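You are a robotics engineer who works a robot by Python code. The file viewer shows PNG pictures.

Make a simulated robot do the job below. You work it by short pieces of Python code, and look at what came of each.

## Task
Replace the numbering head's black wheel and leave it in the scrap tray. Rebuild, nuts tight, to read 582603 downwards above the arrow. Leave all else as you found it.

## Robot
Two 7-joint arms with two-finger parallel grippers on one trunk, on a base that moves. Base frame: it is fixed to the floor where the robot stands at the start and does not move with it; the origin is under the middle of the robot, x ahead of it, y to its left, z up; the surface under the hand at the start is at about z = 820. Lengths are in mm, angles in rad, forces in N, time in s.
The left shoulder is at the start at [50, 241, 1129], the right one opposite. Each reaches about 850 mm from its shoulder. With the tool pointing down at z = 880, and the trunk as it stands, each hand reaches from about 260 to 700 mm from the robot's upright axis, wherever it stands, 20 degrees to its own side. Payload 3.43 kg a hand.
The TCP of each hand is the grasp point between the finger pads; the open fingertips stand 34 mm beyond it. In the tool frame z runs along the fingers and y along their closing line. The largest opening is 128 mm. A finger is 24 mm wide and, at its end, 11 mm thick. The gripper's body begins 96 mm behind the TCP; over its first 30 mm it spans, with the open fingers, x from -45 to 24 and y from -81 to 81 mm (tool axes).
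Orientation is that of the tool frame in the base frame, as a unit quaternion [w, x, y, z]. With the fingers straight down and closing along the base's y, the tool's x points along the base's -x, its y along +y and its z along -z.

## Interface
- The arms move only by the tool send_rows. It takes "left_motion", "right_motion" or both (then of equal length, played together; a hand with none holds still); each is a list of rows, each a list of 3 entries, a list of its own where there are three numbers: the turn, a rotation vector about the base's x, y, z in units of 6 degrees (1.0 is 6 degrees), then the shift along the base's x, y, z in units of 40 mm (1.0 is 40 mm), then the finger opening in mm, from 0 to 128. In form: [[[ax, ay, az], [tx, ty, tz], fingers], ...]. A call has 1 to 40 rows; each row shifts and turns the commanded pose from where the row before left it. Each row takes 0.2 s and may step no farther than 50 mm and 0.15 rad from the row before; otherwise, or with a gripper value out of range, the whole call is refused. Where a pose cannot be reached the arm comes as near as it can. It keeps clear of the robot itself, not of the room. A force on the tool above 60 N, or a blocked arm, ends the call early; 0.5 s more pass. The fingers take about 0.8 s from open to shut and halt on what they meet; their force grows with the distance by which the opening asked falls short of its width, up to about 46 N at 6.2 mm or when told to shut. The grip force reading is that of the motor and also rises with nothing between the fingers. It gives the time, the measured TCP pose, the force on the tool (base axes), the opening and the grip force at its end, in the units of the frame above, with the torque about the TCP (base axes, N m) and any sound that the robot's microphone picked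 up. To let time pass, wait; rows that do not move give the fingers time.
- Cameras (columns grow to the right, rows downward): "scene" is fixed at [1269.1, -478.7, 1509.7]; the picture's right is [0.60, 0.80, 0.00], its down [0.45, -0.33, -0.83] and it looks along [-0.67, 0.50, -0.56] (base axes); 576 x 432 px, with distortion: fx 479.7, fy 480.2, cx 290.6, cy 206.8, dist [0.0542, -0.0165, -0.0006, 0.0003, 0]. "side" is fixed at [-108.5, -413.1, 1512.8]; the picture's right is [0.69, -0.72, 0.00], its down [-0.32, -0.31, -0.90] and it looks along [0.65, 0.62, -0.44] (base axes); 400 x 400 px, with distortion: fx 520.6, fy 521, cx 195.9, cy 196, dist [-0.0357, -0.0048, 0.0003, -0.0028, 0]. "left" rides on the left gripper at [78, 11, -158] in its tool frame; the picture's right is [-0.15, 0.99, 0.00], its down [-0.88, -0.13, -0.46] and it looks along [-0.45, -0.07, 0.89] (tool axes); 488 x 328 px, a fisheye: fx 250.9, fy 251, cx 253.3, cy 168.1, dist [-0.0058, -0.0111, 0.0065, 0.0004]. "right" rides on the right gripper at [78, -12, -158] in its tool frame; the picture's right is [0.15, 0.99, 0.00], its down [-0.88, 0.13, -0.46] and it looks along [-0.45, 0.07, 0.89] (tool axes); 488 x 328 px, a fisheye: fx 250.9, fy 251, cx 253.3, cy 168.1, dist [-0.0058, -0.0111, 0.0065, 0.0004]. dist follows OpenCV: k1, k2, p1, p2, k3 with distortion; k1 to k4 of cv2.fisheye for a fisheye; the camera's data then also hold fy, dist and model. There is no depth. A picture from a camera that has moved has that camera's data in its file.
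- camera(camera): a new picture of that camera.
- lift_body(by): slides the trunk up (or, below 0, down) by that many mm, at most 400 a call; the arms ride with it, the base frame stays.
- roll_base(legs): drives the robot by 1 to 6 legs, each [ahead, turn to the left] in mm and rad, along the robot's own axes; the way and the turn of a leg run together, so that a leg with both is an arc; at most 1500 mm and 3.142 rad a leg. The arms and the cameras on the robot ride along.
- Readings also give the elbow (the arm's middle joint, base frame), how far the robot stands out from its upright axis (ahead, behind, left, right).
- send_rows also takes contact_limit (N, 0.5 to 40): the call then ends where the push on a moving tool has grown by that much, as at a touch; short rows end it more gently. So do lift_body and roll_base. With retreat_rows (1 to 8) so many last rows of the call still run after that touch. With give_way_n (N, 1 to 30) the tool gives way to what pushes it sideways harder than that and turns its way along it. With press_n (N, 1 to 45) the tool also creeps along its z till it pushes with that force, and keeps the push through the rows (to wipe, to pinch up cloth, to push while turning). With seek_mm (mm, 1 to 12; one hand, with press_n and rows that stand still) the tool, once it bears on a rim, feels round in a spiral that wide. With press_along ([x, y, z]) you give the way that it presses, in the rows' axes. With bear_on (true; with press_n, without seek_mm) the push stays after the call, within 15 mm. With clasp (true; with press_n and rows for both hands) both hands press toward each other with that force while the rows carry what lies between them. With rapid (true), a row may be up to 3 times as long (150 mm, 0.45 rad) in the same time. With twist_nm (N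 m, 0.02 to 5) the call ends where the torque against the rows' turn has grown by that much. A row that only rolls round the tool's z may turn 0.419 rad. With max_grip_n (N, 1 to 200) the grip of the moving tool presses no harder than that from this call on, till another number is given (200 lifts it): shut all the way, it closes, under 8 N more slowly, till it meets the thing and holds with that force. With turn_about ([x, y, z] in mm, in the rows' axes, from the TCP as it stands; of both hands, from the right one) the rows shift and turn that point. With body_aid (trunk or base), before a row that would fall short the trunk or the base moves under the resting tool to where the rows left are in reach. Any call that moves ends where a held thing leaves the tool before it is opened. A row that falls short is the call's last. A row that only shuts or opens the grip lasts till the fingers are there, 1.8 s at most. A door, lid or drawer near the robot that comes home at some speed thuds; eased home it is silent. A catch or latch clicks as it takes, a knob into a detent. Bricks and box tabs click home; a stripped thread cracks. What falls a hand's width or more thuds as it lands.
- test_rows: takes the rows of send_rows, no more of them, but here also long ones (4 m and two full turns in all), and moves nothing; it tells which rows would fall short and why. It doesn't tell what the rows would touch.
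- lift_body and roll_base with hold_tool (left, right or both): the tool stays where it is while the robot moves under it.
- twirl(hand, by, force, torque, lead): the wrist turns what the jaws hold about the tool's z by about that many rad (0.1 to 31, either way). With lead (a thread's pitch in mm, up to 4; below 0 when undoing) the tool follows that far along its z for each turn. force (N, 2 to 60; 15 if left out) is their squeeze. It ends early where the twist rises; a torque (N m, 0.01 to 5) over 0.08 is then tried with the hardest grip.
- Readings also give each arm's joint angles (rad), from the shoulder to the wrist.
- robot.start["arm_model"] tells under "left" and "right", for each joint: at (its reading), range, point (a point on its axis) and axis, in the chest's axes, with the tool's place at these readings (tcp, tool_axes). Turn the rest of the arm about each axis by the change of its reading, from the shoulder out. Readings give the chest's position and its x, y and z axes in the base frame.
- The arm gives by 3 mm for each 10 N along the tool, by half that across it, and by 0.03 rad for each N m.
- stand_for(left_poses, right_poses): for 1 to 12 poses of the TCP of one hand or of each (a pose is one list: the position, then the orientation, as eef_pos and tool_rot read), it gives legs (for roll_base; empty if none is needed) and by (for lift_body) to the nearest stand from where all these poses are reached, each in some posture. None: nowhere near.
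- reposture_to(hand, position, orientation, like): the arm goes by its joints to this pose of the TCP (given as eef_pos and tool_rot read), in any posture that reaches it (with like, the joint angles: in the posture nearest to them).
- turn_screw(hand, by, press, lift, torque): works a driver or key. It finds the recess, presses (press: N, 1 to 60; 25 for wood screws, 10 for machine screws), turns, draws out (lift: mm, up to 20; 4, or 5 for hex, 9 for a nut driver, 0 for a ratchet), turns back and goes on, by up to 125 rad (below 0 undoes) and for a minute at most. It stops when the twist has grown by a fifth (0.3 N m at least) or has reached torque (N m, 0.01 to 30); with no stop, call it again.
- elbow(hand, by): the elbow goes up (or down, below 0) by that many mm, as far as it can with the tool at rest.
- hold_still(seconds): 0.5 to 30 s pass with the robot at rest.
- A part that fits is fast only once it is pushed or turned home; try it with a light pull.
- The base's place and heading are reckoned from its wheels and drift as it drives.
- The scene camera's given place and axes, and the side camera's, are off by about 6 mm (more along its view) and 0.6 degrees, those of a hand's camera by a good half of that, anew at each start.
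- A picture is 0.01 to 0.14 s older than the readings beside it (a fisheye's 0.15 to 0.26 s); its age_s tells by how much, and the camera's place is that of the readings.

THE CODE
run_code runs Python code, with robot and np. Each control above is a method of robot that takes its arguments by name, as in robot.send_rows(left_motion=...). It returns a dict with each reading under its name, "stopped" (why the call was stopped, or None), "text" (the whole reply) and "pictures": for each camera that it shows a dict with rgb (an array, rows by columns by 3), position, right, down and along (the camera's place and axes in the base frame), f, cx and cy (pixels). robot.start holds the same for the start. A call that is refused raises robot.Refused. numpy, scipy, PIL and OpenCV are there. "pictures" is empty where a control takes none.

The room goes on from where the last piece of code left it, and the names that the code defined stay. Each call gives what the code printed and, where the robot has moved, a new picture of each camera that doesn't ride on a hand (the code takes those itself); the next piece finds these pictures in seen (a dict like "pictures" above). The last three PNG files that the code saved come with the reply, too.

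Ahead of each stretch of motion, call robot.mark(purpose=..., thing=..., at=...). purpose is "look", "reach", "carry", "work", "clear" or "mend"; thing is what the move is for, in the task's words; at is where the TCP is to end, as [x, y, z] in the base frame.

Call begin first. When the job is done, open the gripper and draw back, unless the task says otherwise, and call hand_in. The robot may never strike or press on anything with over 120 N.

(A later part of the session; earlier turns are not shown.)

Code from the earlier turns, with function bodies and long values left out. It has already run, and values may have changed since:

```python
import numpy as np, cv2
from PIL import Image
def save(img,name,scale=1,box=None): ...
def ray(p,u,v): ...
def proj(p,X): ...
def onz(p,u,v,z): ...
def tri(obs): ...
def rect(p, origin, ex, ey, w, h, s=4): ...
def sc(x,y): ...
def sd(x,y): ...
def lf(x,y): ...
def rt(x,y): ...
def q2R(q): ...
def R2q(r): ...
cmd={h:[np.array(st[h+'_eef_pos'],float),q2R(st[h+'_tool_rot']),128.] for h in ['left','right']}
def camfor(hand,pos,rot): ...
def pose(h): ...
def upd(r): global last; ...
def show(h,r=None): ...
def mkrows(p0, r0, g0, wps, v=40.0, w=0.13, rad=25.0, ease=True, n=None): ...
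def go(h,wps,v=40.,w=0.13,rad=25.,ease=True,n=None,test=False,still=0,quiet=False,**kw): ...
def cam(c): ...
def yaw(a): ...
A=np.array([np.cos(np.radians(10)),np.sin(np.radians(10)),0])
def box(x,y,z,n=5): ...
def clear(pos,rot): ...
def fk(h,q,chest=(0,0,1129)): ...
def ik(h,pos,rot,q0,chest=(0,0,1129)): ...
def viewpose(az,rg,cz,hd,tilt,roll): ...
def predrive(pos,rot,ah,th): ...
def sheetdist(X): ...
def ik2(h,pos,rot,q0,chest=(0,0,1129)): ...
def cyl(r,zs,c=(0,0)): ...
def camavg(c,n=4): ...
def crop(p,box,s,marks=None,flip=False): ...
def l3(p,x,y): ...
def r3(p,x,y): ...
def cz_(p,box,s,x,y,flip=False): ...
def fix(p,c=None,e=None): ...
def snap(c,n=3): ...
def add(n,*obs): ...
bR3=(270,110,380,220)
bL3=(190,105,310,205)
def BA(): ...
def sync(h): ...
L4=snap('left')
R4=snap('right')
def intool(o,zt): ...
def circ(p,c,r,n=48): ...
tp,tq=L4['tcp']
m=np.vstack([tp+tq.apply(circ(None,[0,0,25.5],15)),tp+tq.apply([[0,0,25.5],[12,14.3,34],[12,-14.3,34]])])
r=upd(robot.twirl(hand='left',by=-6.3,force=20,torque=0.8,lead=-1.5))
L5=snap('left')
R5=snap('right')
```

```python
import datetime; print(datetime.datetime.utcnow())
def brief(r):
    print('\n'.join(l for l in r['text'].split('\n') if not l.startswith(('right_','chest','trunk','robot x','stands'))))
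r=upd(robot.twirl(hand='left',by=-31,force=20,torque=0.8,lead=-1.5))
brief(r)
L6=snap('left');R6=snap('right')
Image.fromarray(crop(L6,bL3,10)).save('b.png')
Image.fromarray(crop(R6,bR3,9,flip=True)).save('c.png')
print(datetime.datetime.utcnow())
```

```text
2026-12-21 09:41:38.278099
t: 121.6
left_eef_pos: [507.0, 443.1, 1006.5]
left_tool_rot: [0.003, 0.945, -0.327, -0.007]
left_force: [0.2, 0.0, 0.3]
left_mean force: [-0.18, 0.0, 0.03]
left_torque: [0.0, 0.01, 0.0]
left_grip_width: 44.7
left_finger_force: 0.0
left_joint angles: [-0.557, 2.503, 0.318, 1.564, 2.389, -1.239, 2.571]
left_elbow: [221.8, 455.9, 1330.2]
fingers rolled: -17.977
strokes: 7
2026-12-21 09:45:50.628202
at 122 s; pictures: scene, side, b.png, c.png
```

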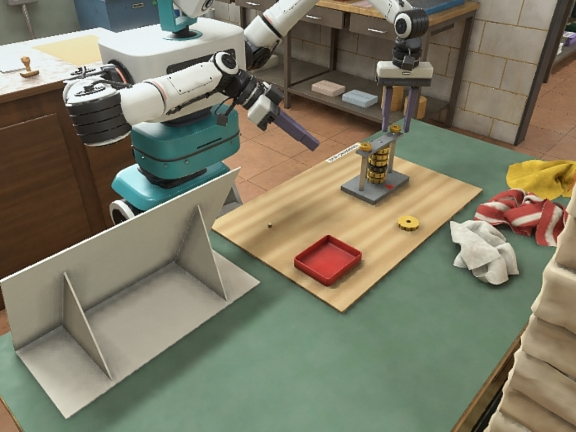

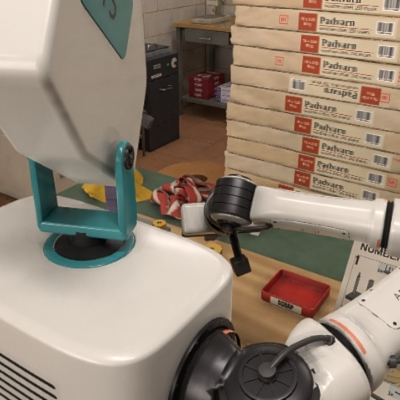

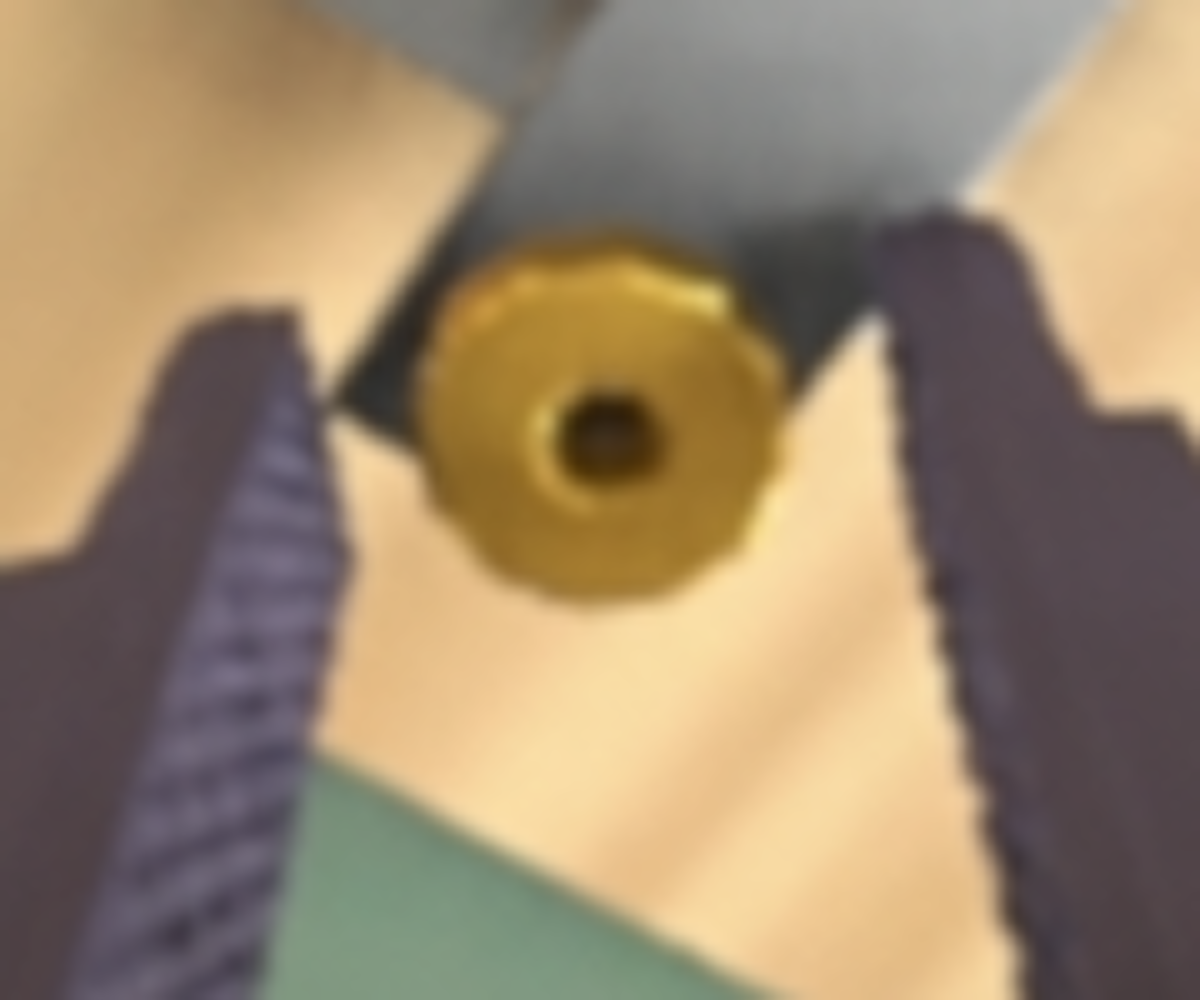

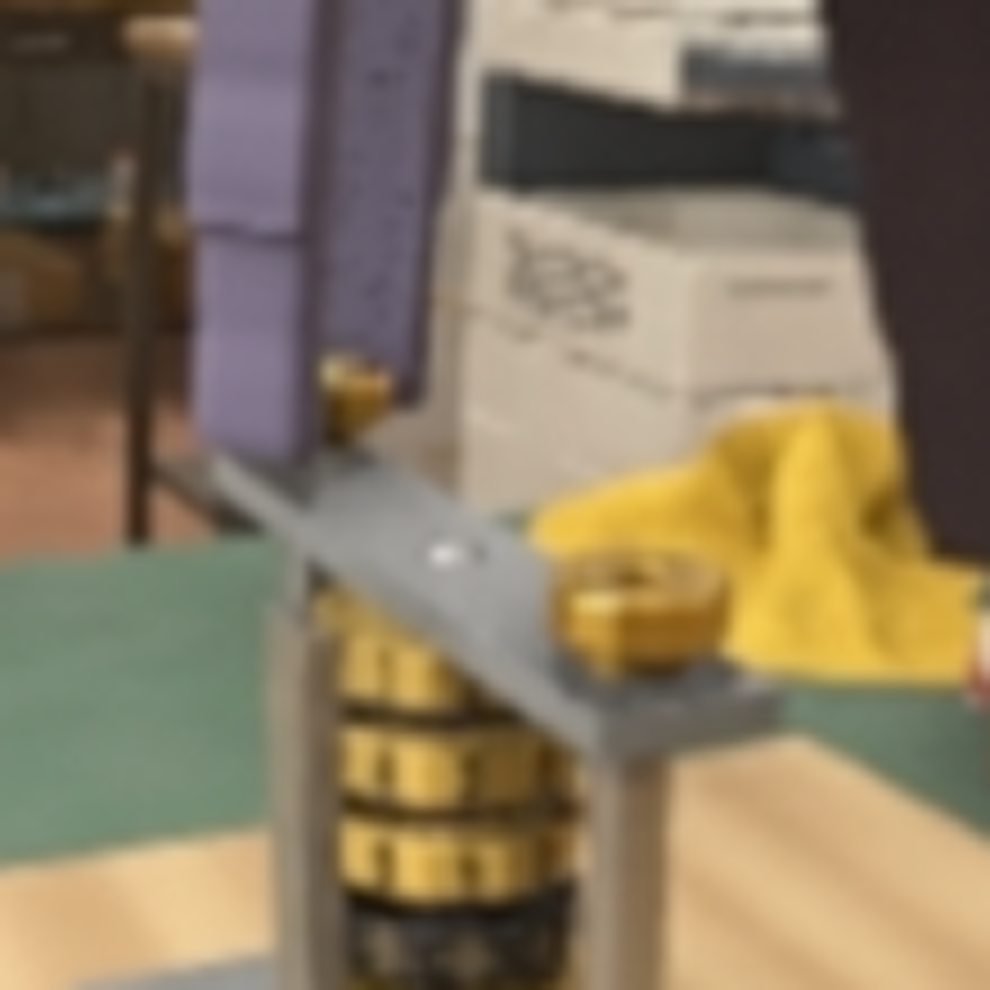

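```python
save(L6['rgb'],'a.png',3)
r=upd(robot.twirl(hand='left',by=-31,force=20,torque=0.8,lead=-1.25))
brief(r)
L7=snap('left');R7=snap('right')
Image.fromarray(crop(L7,bL3,10)).save('b.png')
Image.fromarray(crop(R7,bR3,9,flip=True)).save('c.png')
```

```text
t: 151.8
left_eef_pos: [509.1, 441.1, 1014.3]
left_tool_rot: [0.003, 0.946, -0.325, -0.002]
left_force: [0.4, -0.4, 0.3]
left_torque: [-0.01, -0.01, 0.01]
left_grip_width: 28.7
left_finger_force: 16.5
left_joint angles: [-0.599, 2.409, 0.463, 1.56, 2.265, -1.323, 2.649]
left_elbow: [219.4, 478.2, 1312.2]
fingers rolled: -6.283
strokes: 3
stopped: it has come off its thread and is still held
at 152 s; pictures: scene, side, a.png, b.png, c.png
```

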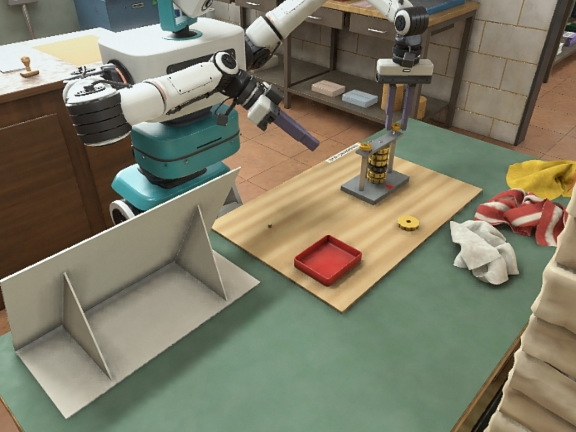

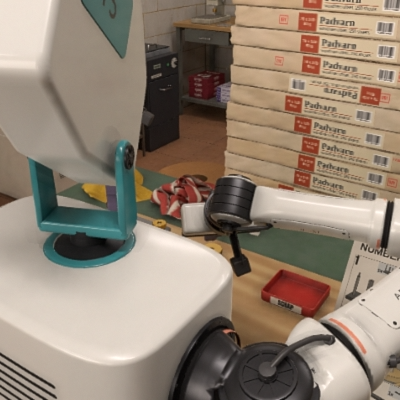

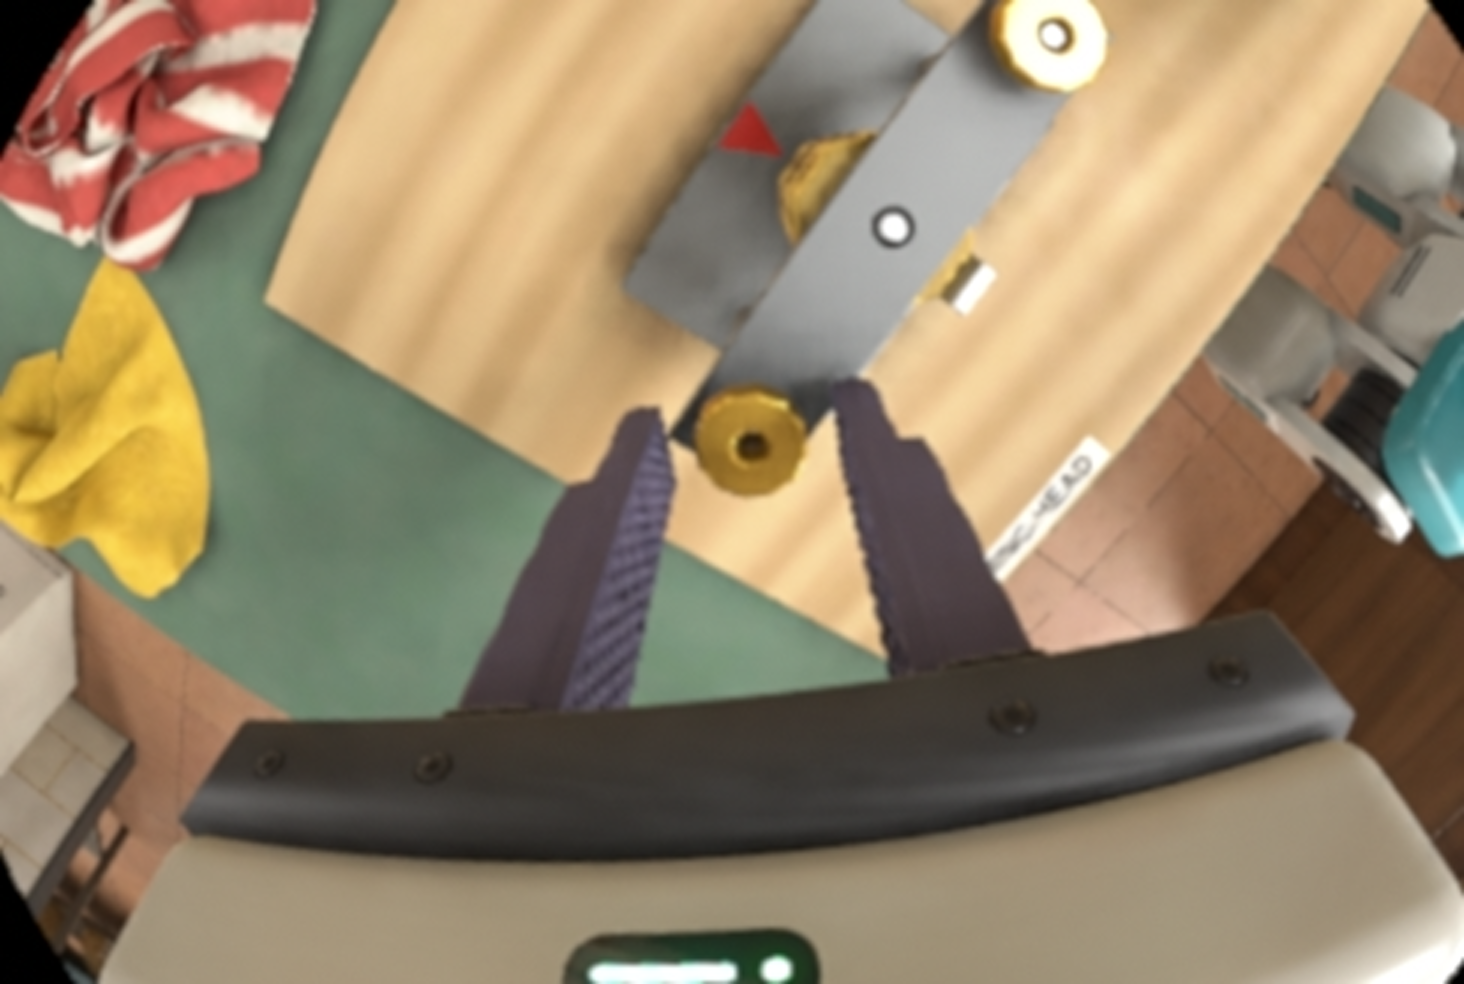

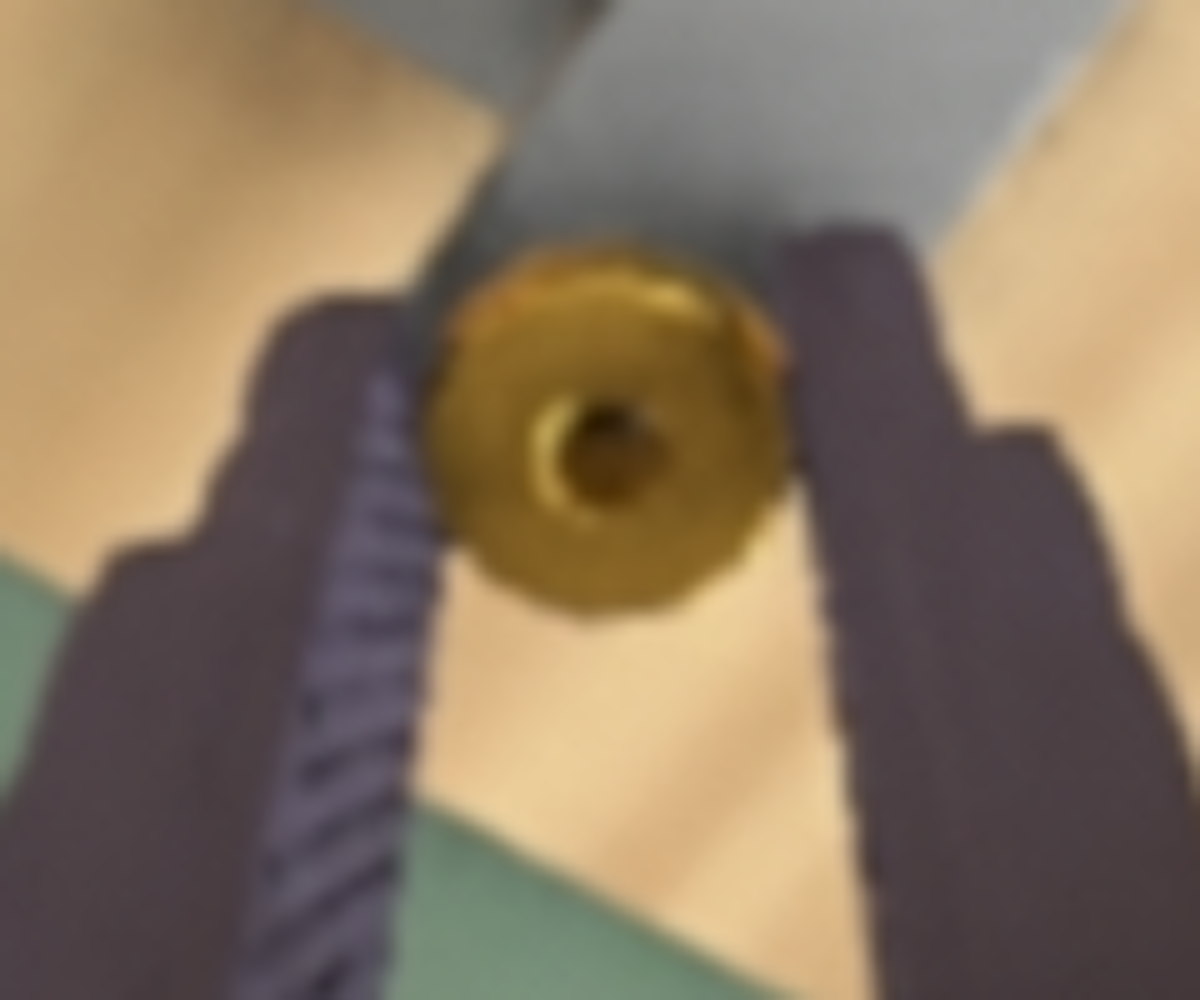

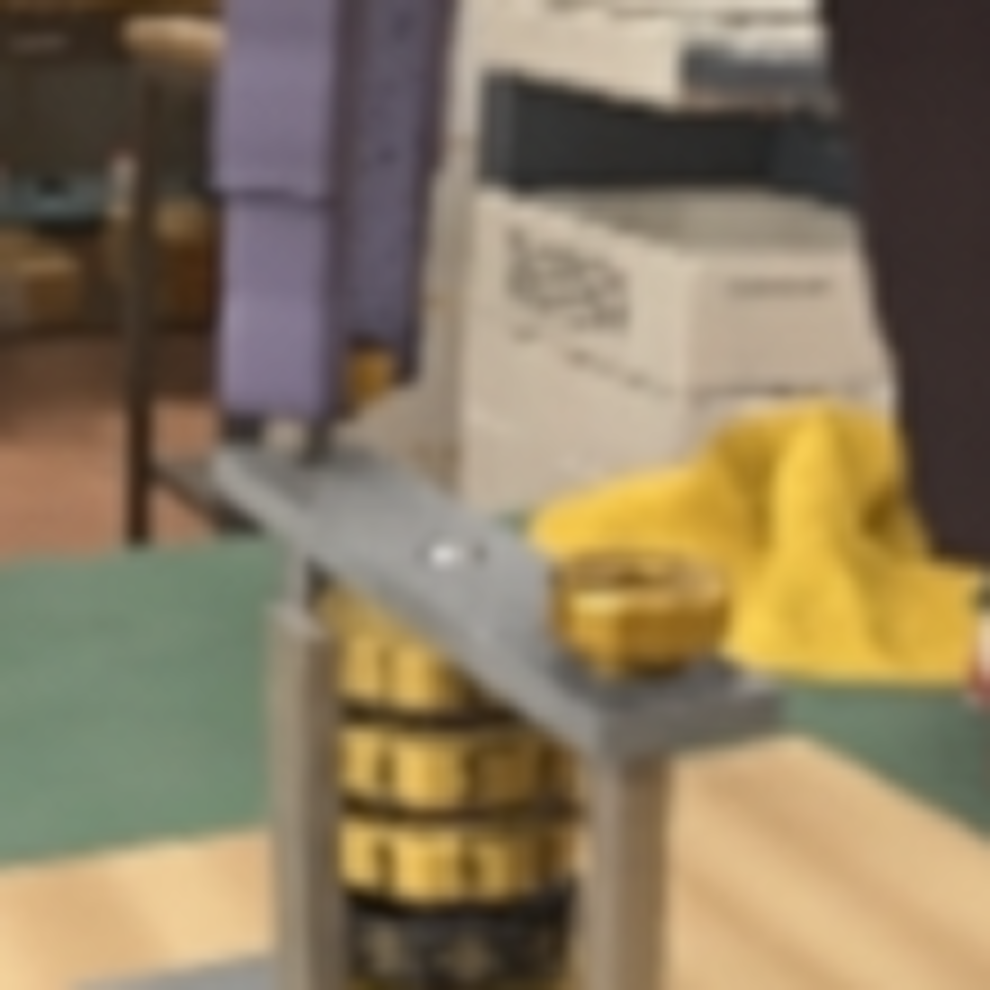

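```python
O3=np.array([517.9,376.4,0]);HY=9.4
A=np.array([np.cos(np.radians(HY)),np.sin(np.radians(HY)),0]);B=np.array([-A[1],A[0],0]);Z=np.array([0,0,1.])
def H(a,b,z): return O3+a*A+b*B+z*Z
def yawof(q): 
    v=q.apply([-1,0,0]); return np.degrees(np.arctan2(v[1],v[0]))
print(yawof(pose('left')[1]))
cmd['left']=[np.array([507.8,442.0,1014.3]),yaw(yawof(pose('left')[1])),0.]
NL=H(-90,150,0)
robot.mark(purpose='carry',thing='left nut',at=(NL+869*Z).tolist())
wp=[([507.8,442,1045],None,0),(NL+1030*Z+15*A-15*B,yaw(45),0),(NL+940*Z,yaw(HY),0),(NL+879*Z,yaw(HY),0)]
t=go('left',wp,test=True,v=35,w=.14)
go('left',wp,v=35,w=.14,max_grip_n=20)
r=go('left',[(NL+860*Z,None,0)],v=2,ease=False,contact_limit=3)
L8=snap('left');R8=snap('right')
save(L8['rgb'],'a.png',3)
Image.fromarray(crop(R8,bR3,9,flip=True)).save('c.png')
```

```text
142.07913171292137
21 every row is in reach
left t 156.4 pos [403.5 507.5 877.7] rot [0.23 0.   9.4 ] F [0.4, -0.6, -1.3] T [-0.01, -0.01, 0.01] w 28.7 gf 16.7 stop None
left t 158.5 pos [405.6 509.2 867.5] rot [0.23 0.   9.4 ] F [-0.1, 0.6, 0.2] T [0.0, -0.01, -0.04] w 28.7 gf 16.5 stop stopped in row 8 (left hand): the force on the tool changed by as much as was asked; the commanded pose now lies on the row's line, as far along as the tool got
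at 158 s; pictures: scene, side, a.png, c.png
```

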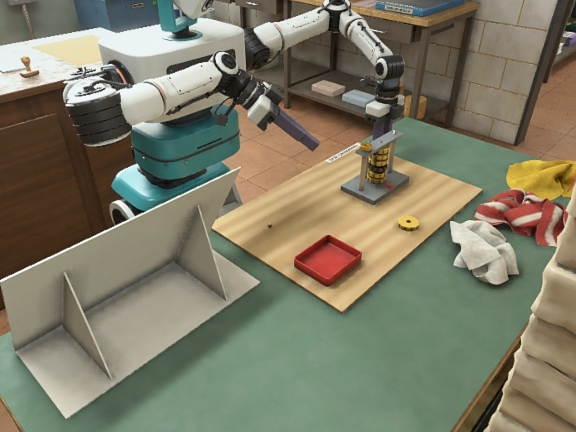

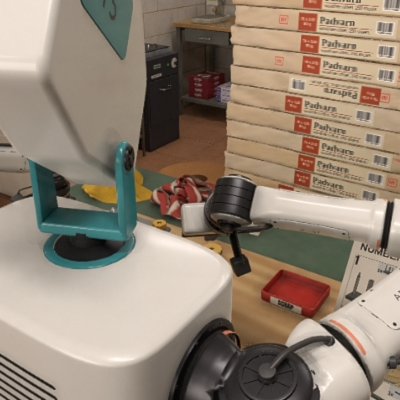

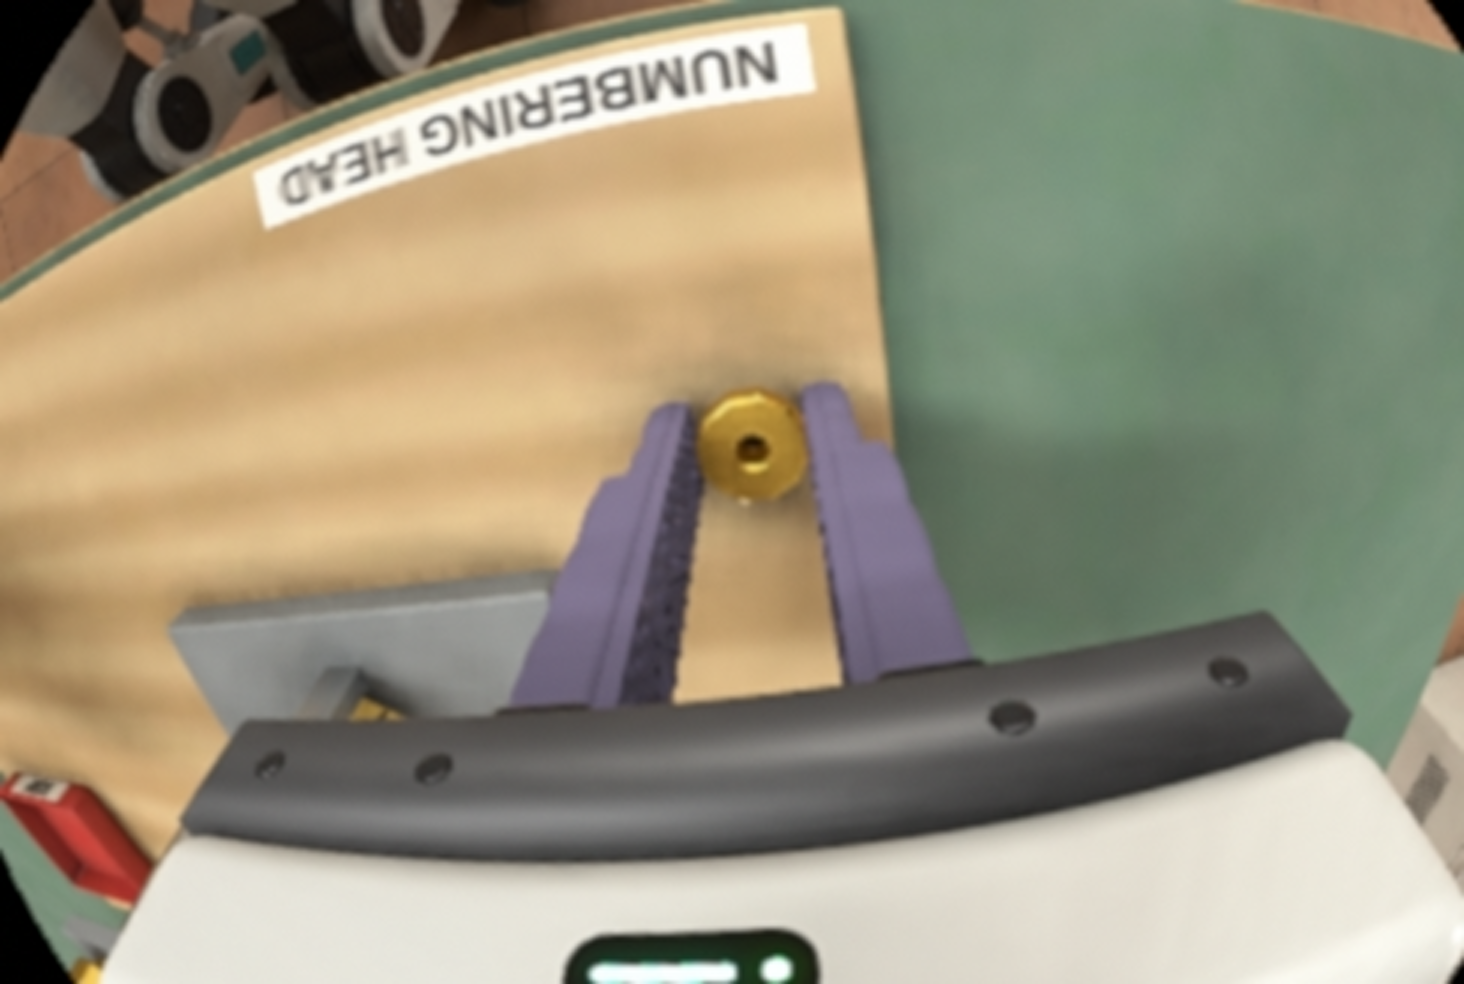

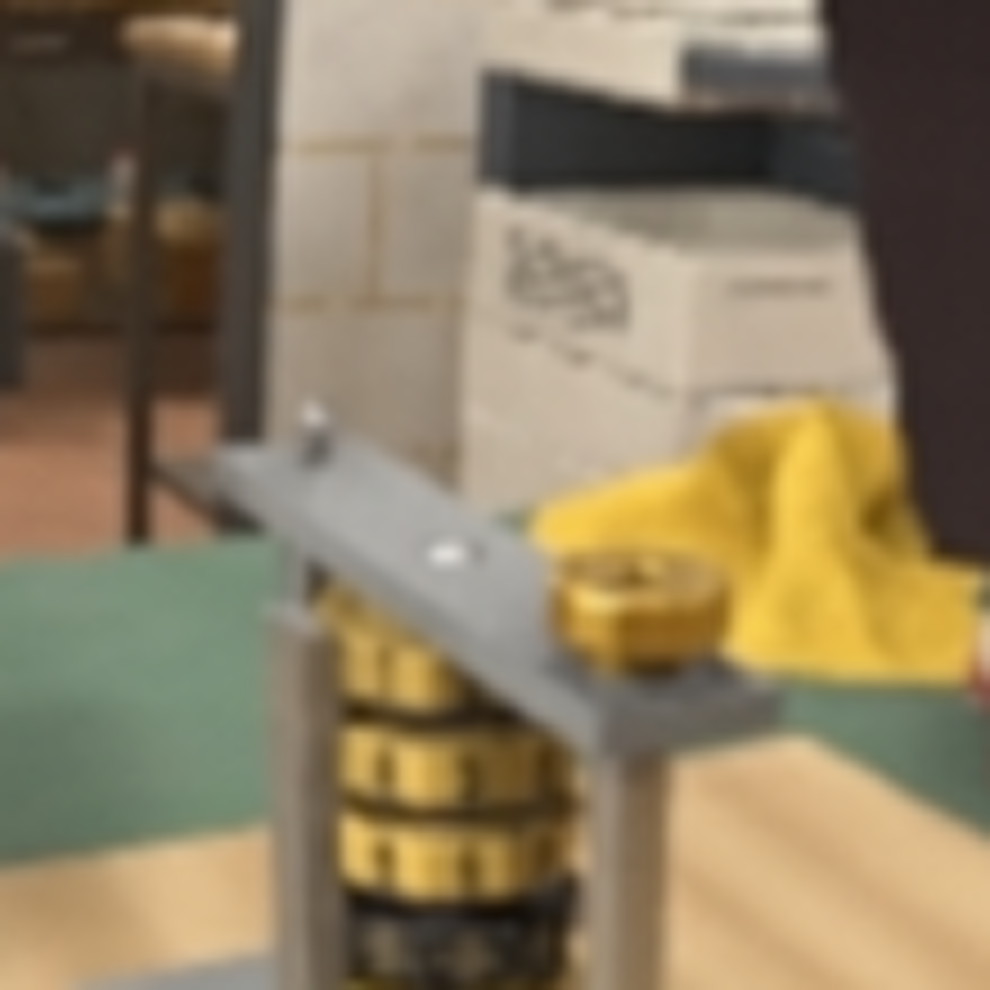

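```python
add('nutR',l3(L6,1053,35));add('shaft',l3(L6,893,227));add('boardFL',l3(L6,266,299));add('bar',l3(L6,974,286))
add('baseRR',l3(L8,169,629));add('boardRL',l3(L8,843,9))
add('nutL',cz_(L4,bL3,10,604,432));add('plateRL',cz_(L4,bL3,10,786,131),cz_(L5,bL3,10,800,143))
PT=BA()
for k,v in PT.items(): print(k,v)
def go(h,wps,v=40.,w=0.13,rad=25.,ease=True,n=None,test=False,still=0,quiet=False,**kw):
    p0,r0,g0=cmd[h]
    rows,p,q,g=mkrows(p0,r0,g0,wps,v,w,rad,ease,n)
    rows+= [[[0,0,0],[0,0,0],float(g)]]*still
    if test:
        r=robot.test_rows(**{h+'_motion':rows}); print(len(rows),r['text']); return r
    r=upd(robot.send_rows(**{h+'_motion':rows},**kw))
    pm,qm=pose(h)
    if any(k in kw for k in ['press_n','give_way_n']): cmd[h]=[pm,qm,g]
    elif r['stopped']:
        pts=np.vstack([p0,p0+np.cumsum([np.array(x[1])*40 for x in rows],0)])
        fine=np.vstack([np.linspace(a,b,20) for a,b in zip(pts[:-1],pts[1:])])
        cmd[h]=[fine[np.argmin(np.linalg.norm(fine-pm,axis=1))],q if (q*r0.inv()).magnitude()<1e-6 else qm,g]
    else: cmd[h]=[p,q,g]
    if not quiet: show(h); print('   meas-cmd',pm-cmd[h][0])
    return r
cmd['left']=[NL+867.5*Z,yaw(HY),0.]
NLpark=cmd['left'][0].copy()
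NR=PT['nutR']*[1,1,0]
robot.mark(purpose='clear',thing='left nut',at=(NL+930*Z).tolist())
go('left',[(None,None,44)],n=1,max_grip_n=200)
robot.mark(purpose='reach',thing='right nut',at=(NR+1002*Z).tolist())
wp=[(NL+1000*Z,None,44),(NL+1050*Z+40*A-50*B,None,44),(NR+1050*Z,None,44),(NR+1022*Z,None,44)]
go('left',wp,test=True,rad=30)
go('left',wp,rad=30,still=1)
L9=snap('left');R9=snap('right')
tp,tq=L9['tcp']
Image.fromarray(crop(fix(L9),bL3,10,np.vstack([circ(None,PT['nutR'],15),[[*tp[:2],PT['nutR'][2]]]]))).save('b.png')
Image.fromarray(crop(R9,bR3,9,flip=True)).save('c.png')
```

```text
L [-2.48 -0.05  3.85] [-0.13 -0.14 -0.15] R [ 0.33  1.13 -4.11] [0.11 0.03 0.02] inset [0.62 0.69] rms 0.7759167784430892
nutL [507.07 442.29 976.87]
nutR [528.81 312.71 977.39]
shaft [518.02 377.71 962.94]
baseRR [478.91 284.79 842.83]
baseRL [451.5  451.44 841.03]
plateRR [515.09 293.27 963.19]
plateRL [487.26 456.79 960.85]
boardRL [290.99 530.08 826.36]
boardFL [704.25 599.75 827.73]
boardFR [808.47  -9.63 829.03]
bar [487.13 372.21 953.88]
left t 159.0 pos [405.5 509.1 867.5] rot [0.23 0.   9.4 ] F [0.3, 0.2, -0.2] T [0.0, -0.01, 0.02] w 43.5 gf 0.1 stop None
   meas-cmd [ 0.89 -0.59  0.  ]
12 every row is in reach
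left t 162.0 pos [ 529.5  312.6 1022.3] rot [0.23 0.   9.4 ] F [-0.3, -0.2, -0.1] T [0.0, 0.01, 0.04] w 43.5 gf 0.1 stop None
   meas-cmd [ 0.69 -0.11  0.3 ]
at 162 s; pictures: scene, side, b.png, c.png
```

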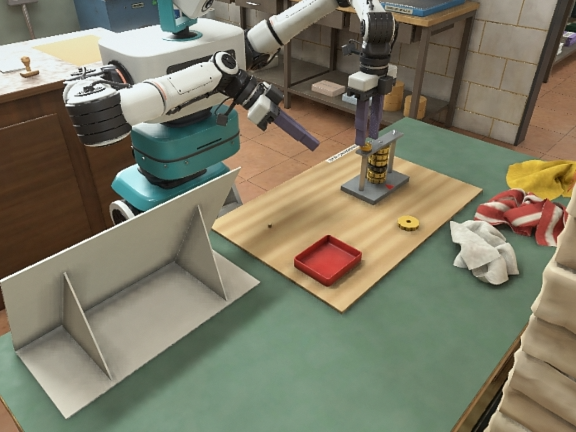

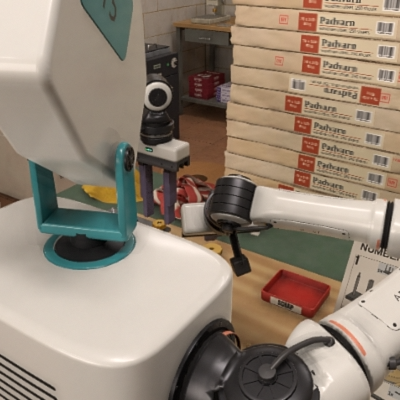

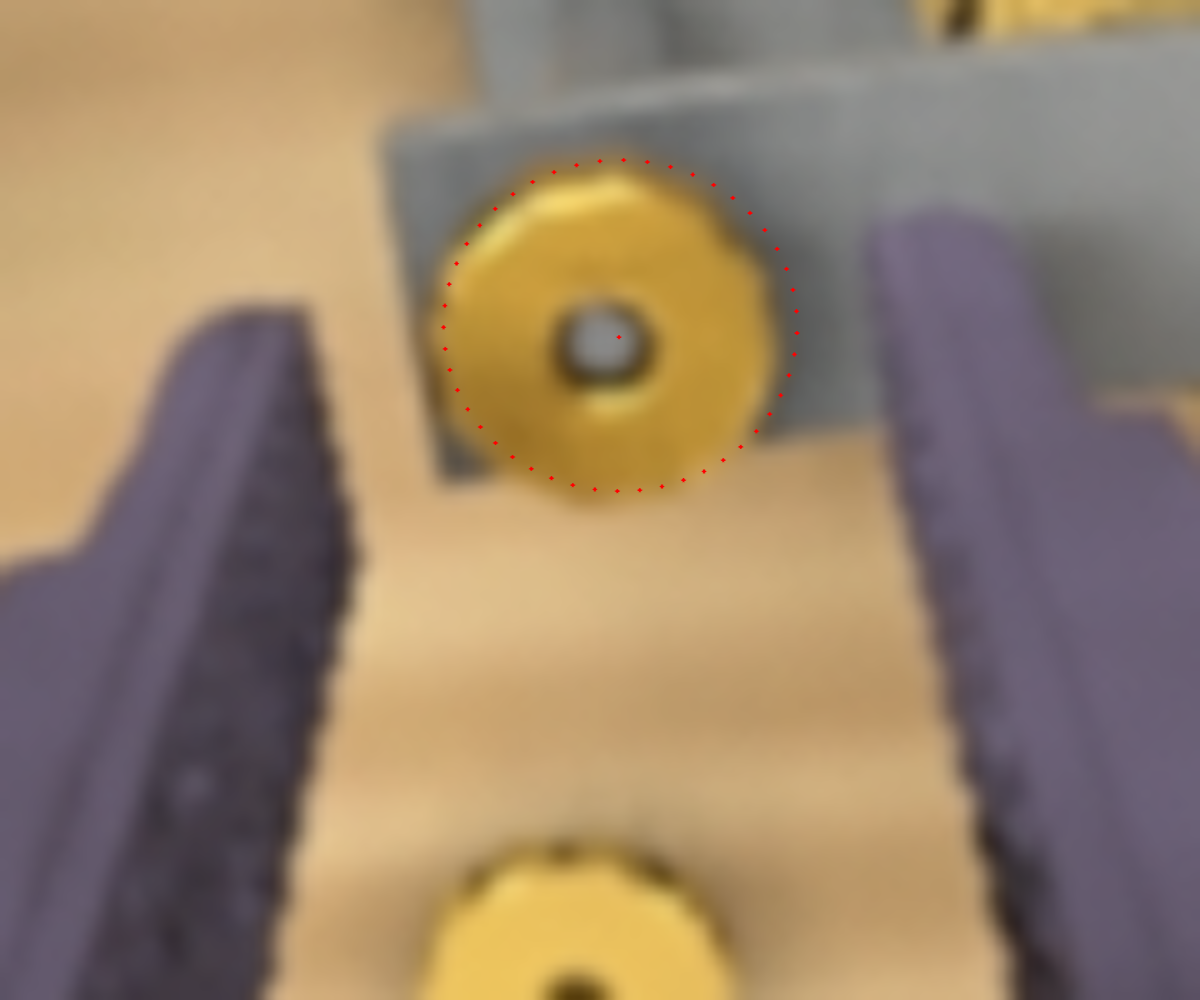

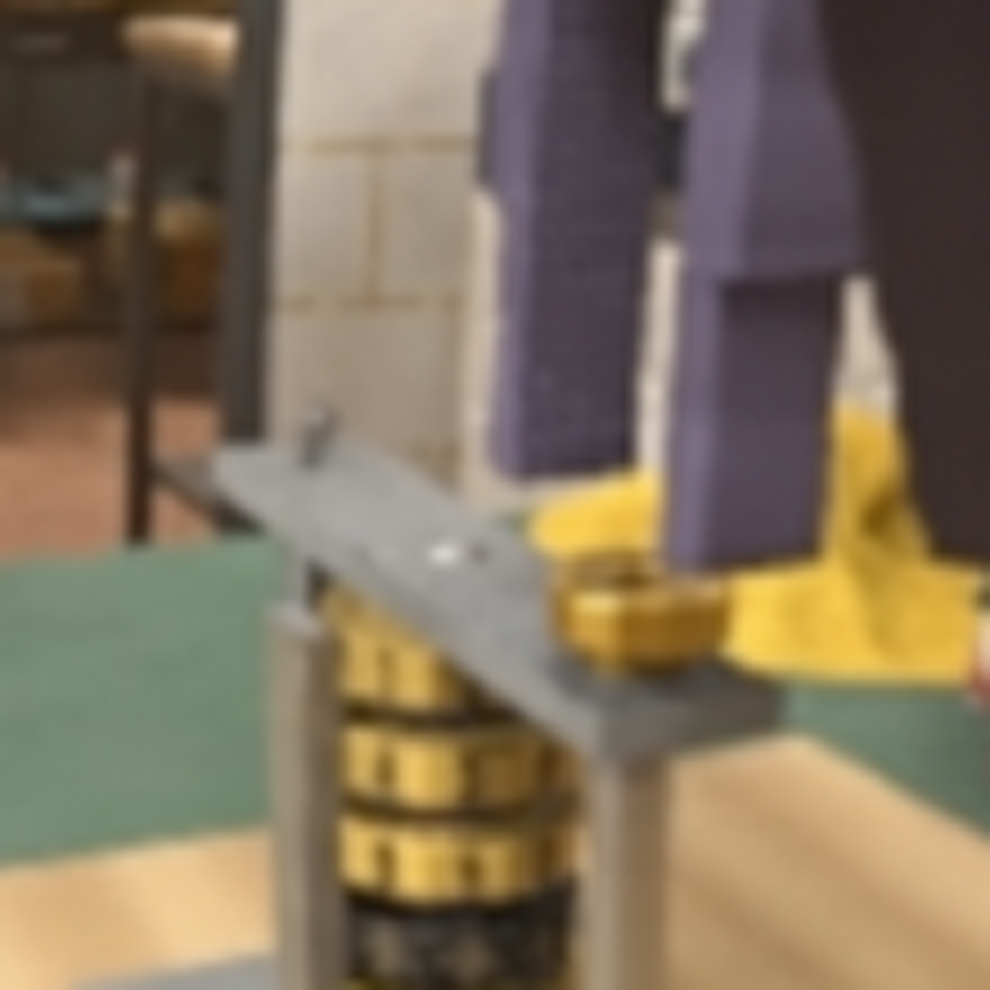

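```python
NR=np.array([529.6,311.5,0])
go('left',[(NR+1012*Z,None,40),(NR+1001.5*Z,None,36)],v=10,rad=8)
robot.mark(purpose='work',thing='right nut',at=(NR+1014*Z).tolist())
r=upd(robot.twirl(hand='left',by=-31,force=20,torque=0.8,lead=-1.25))
brief(r)
L10=snap('left');R10=snap('right')
Image.fromarray(crop(L10,bL3,10)).save('b.png')
Image.fromarray(crop(R10,bR3,9,flip=True)).save('c.png')
save(L10['rgb'],'a.png',3)
```

```text
left t 163.5 pos [ 529.1  310.4 1001.6] rot [0.23 0.11 9.52] F [0.3, -1.1, -0.2] T [-0.01, -0.02, 0.03] w 35.6 gf 0.1 stop None
   meas-cmd [-0.5 -1.1  0.1]
t: 235.9
left_eef_pos: [527.8, 312.3, 1005.9]
left_tool_rot: [0.006, 0.865, -0.502, -0.005]
left_force: [0.3, -1.0, 0.2]
left_mean force: [0.01, -0.08, -0.06]
left_torque: [-0.03, -0.01, 0.0]
left_grip_width: 44.7
left_finger_force: 0.1
left_joint angles: [-0.757, 2.562, 0.756, 1.635, 2.244, -1.314, 2.599]
left_elbow: [269.9, 443.5, 1313.6]
fingers rolled: -17.628
strokes: 7
at 236 s; pictures: scene, side, b.png, c.png, a.png
```

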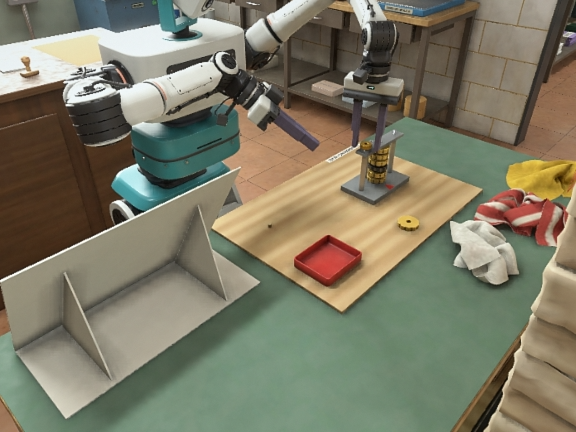

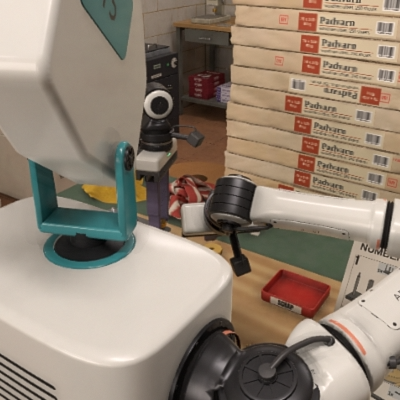

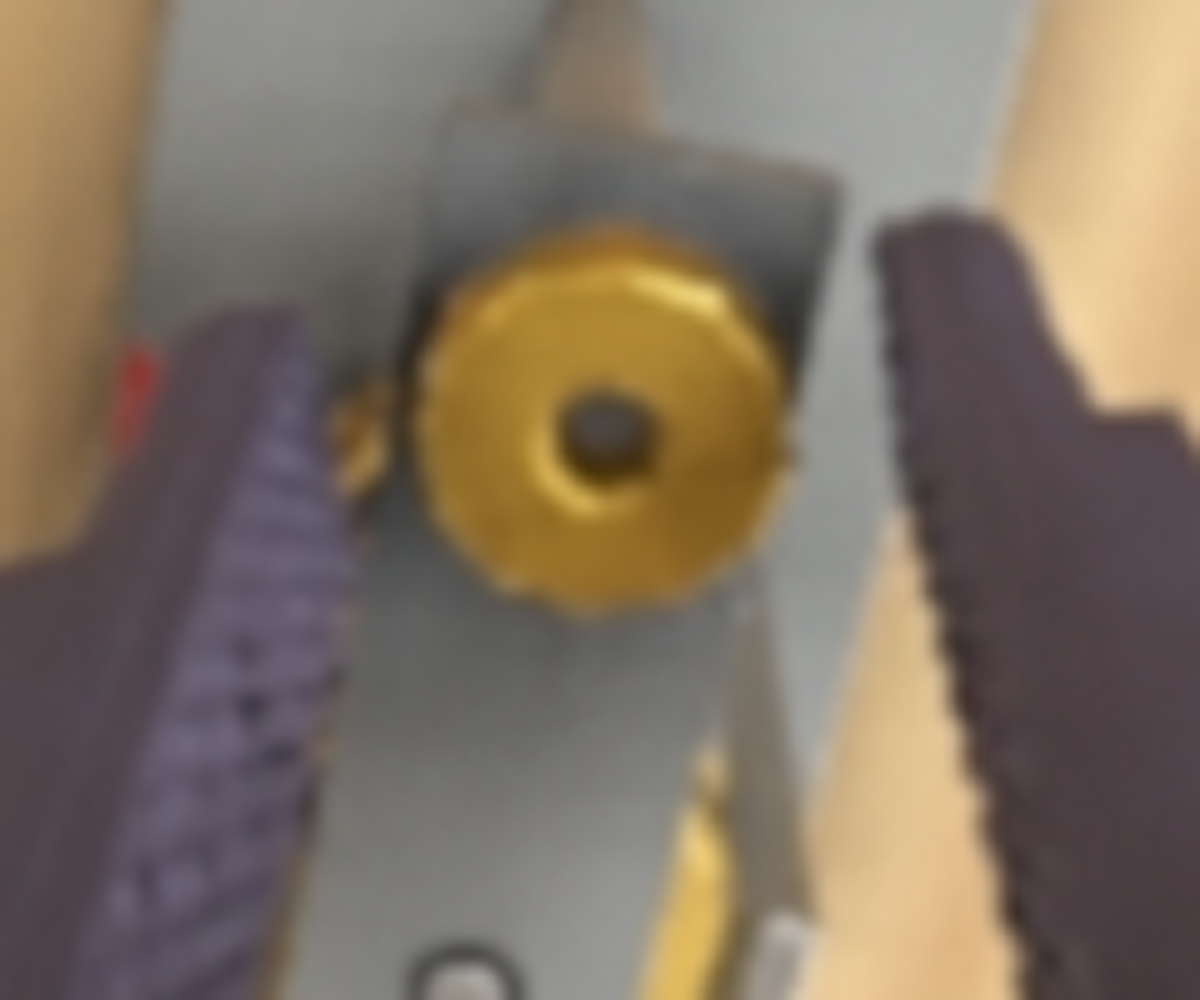

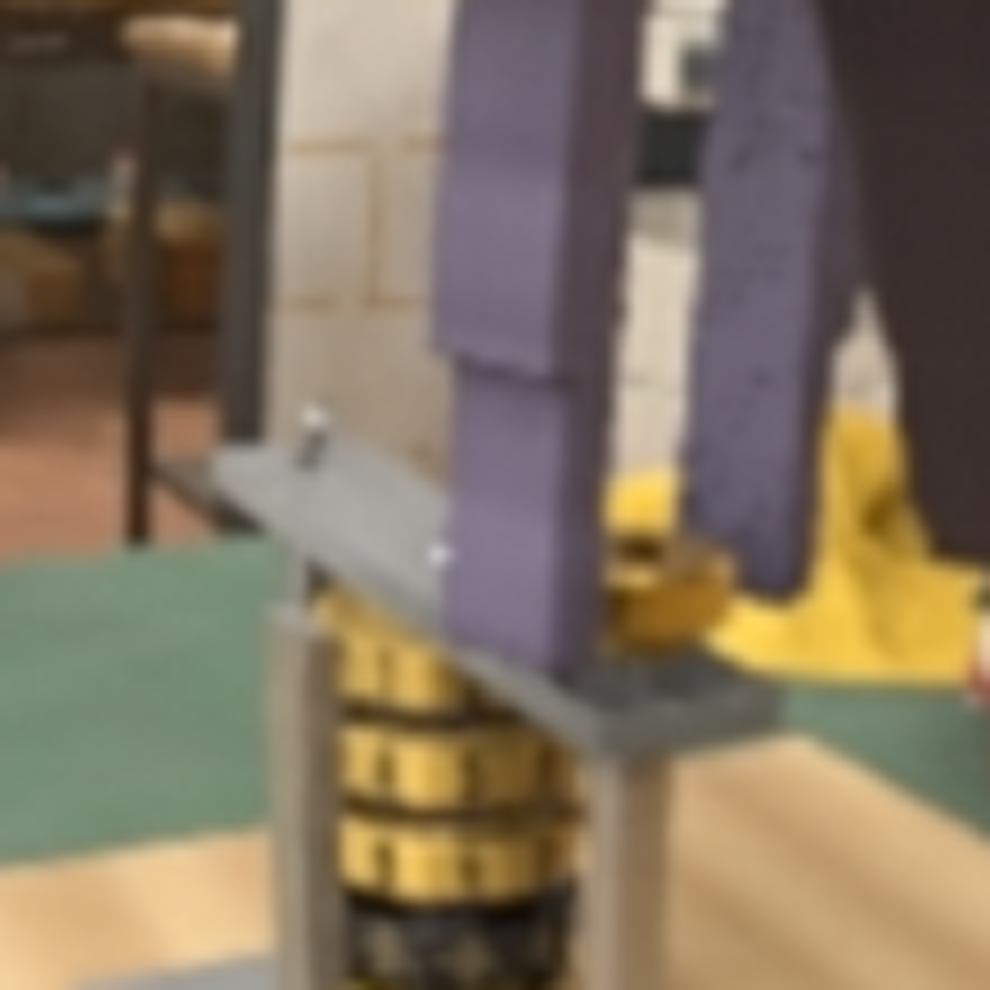

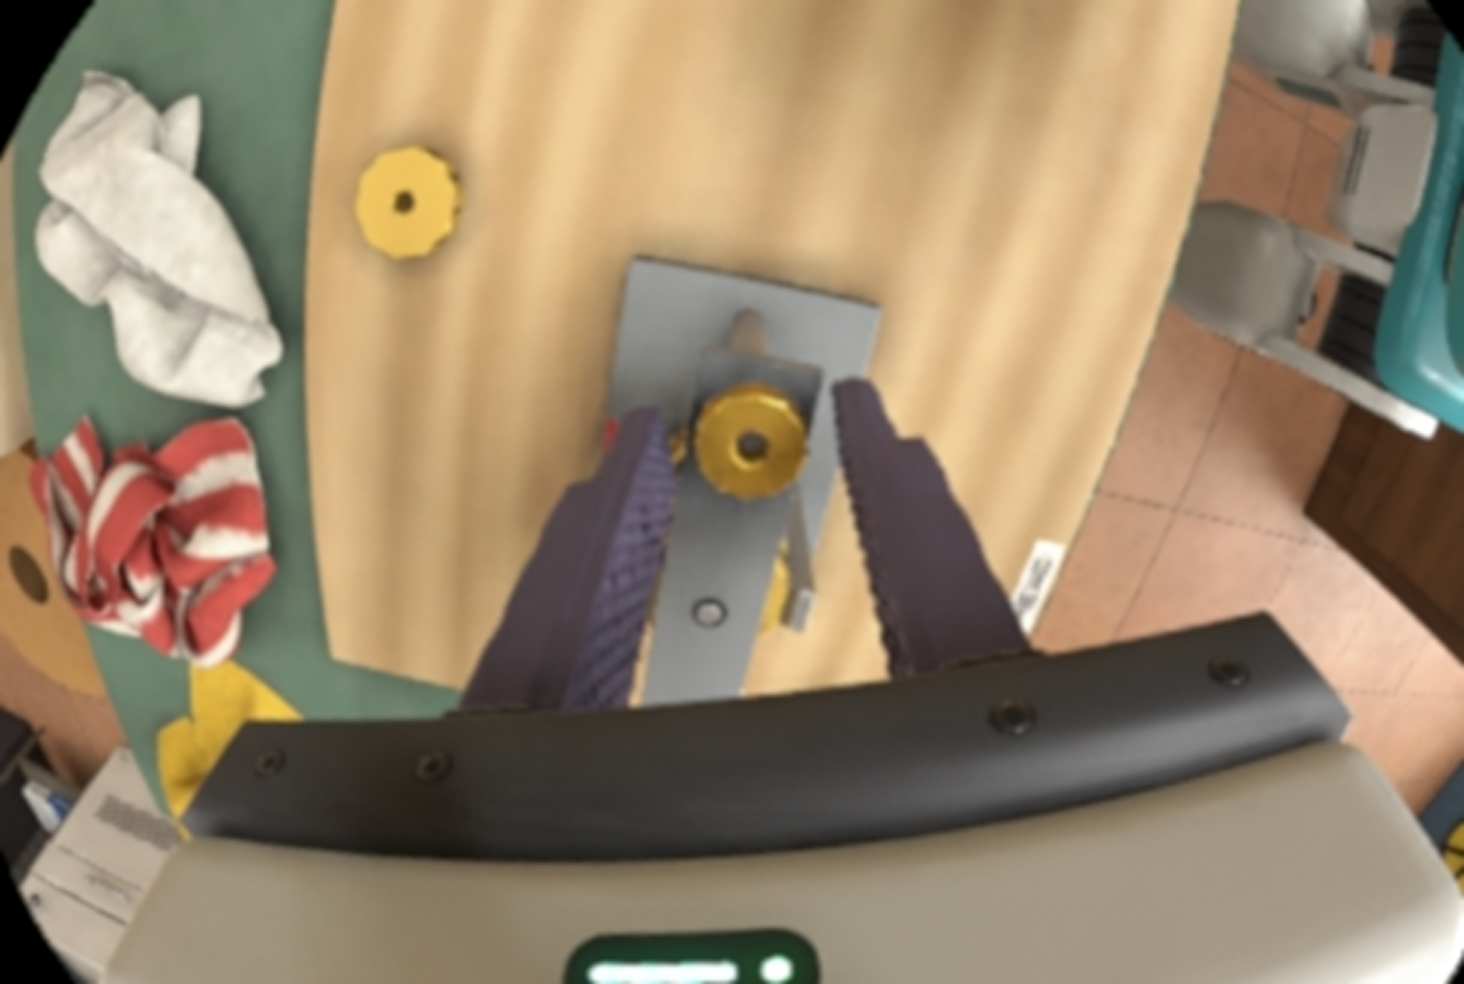

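```python
r=upd(robot.twirl(hand='left',by=-31,force=20,torque=0.8,lead=-1.25))
brief(r)
L11=snap('left');R11=snap('right')
Image.fromarray(crop(L11,bL3,10)).save('b.png')
Image.fromarray(crop(R11,bR3,9,flip=True)).save('c.png')
Image.fromarray(crop(L10,(105,38,165,98),14)).save('a.png')
```

```text
t: 292.1
left_eef_pos: [528.5, 312.3, 1014.4]
left_tool_rot: [0.002, 0.866, -0.5, -0.005]
left_force: [0.1, 0.2, -1.0]
left_torque: [-0.02, 0.01, 0.02]
left_grip_width: 28.5
left_finger_force: 18.2
left_joint angles: [-0.789, 2.531, 0.831, 1.632, 2.192, -1.367, 2.637]
left_elbow: [267.7, 451.2, 1302.2]
fingers rolled: -12.566
strokes: 5
stopped: it has come off its thread and is still held
at 292 s; pictures: scene, side, b.png, c.png, a.png
```

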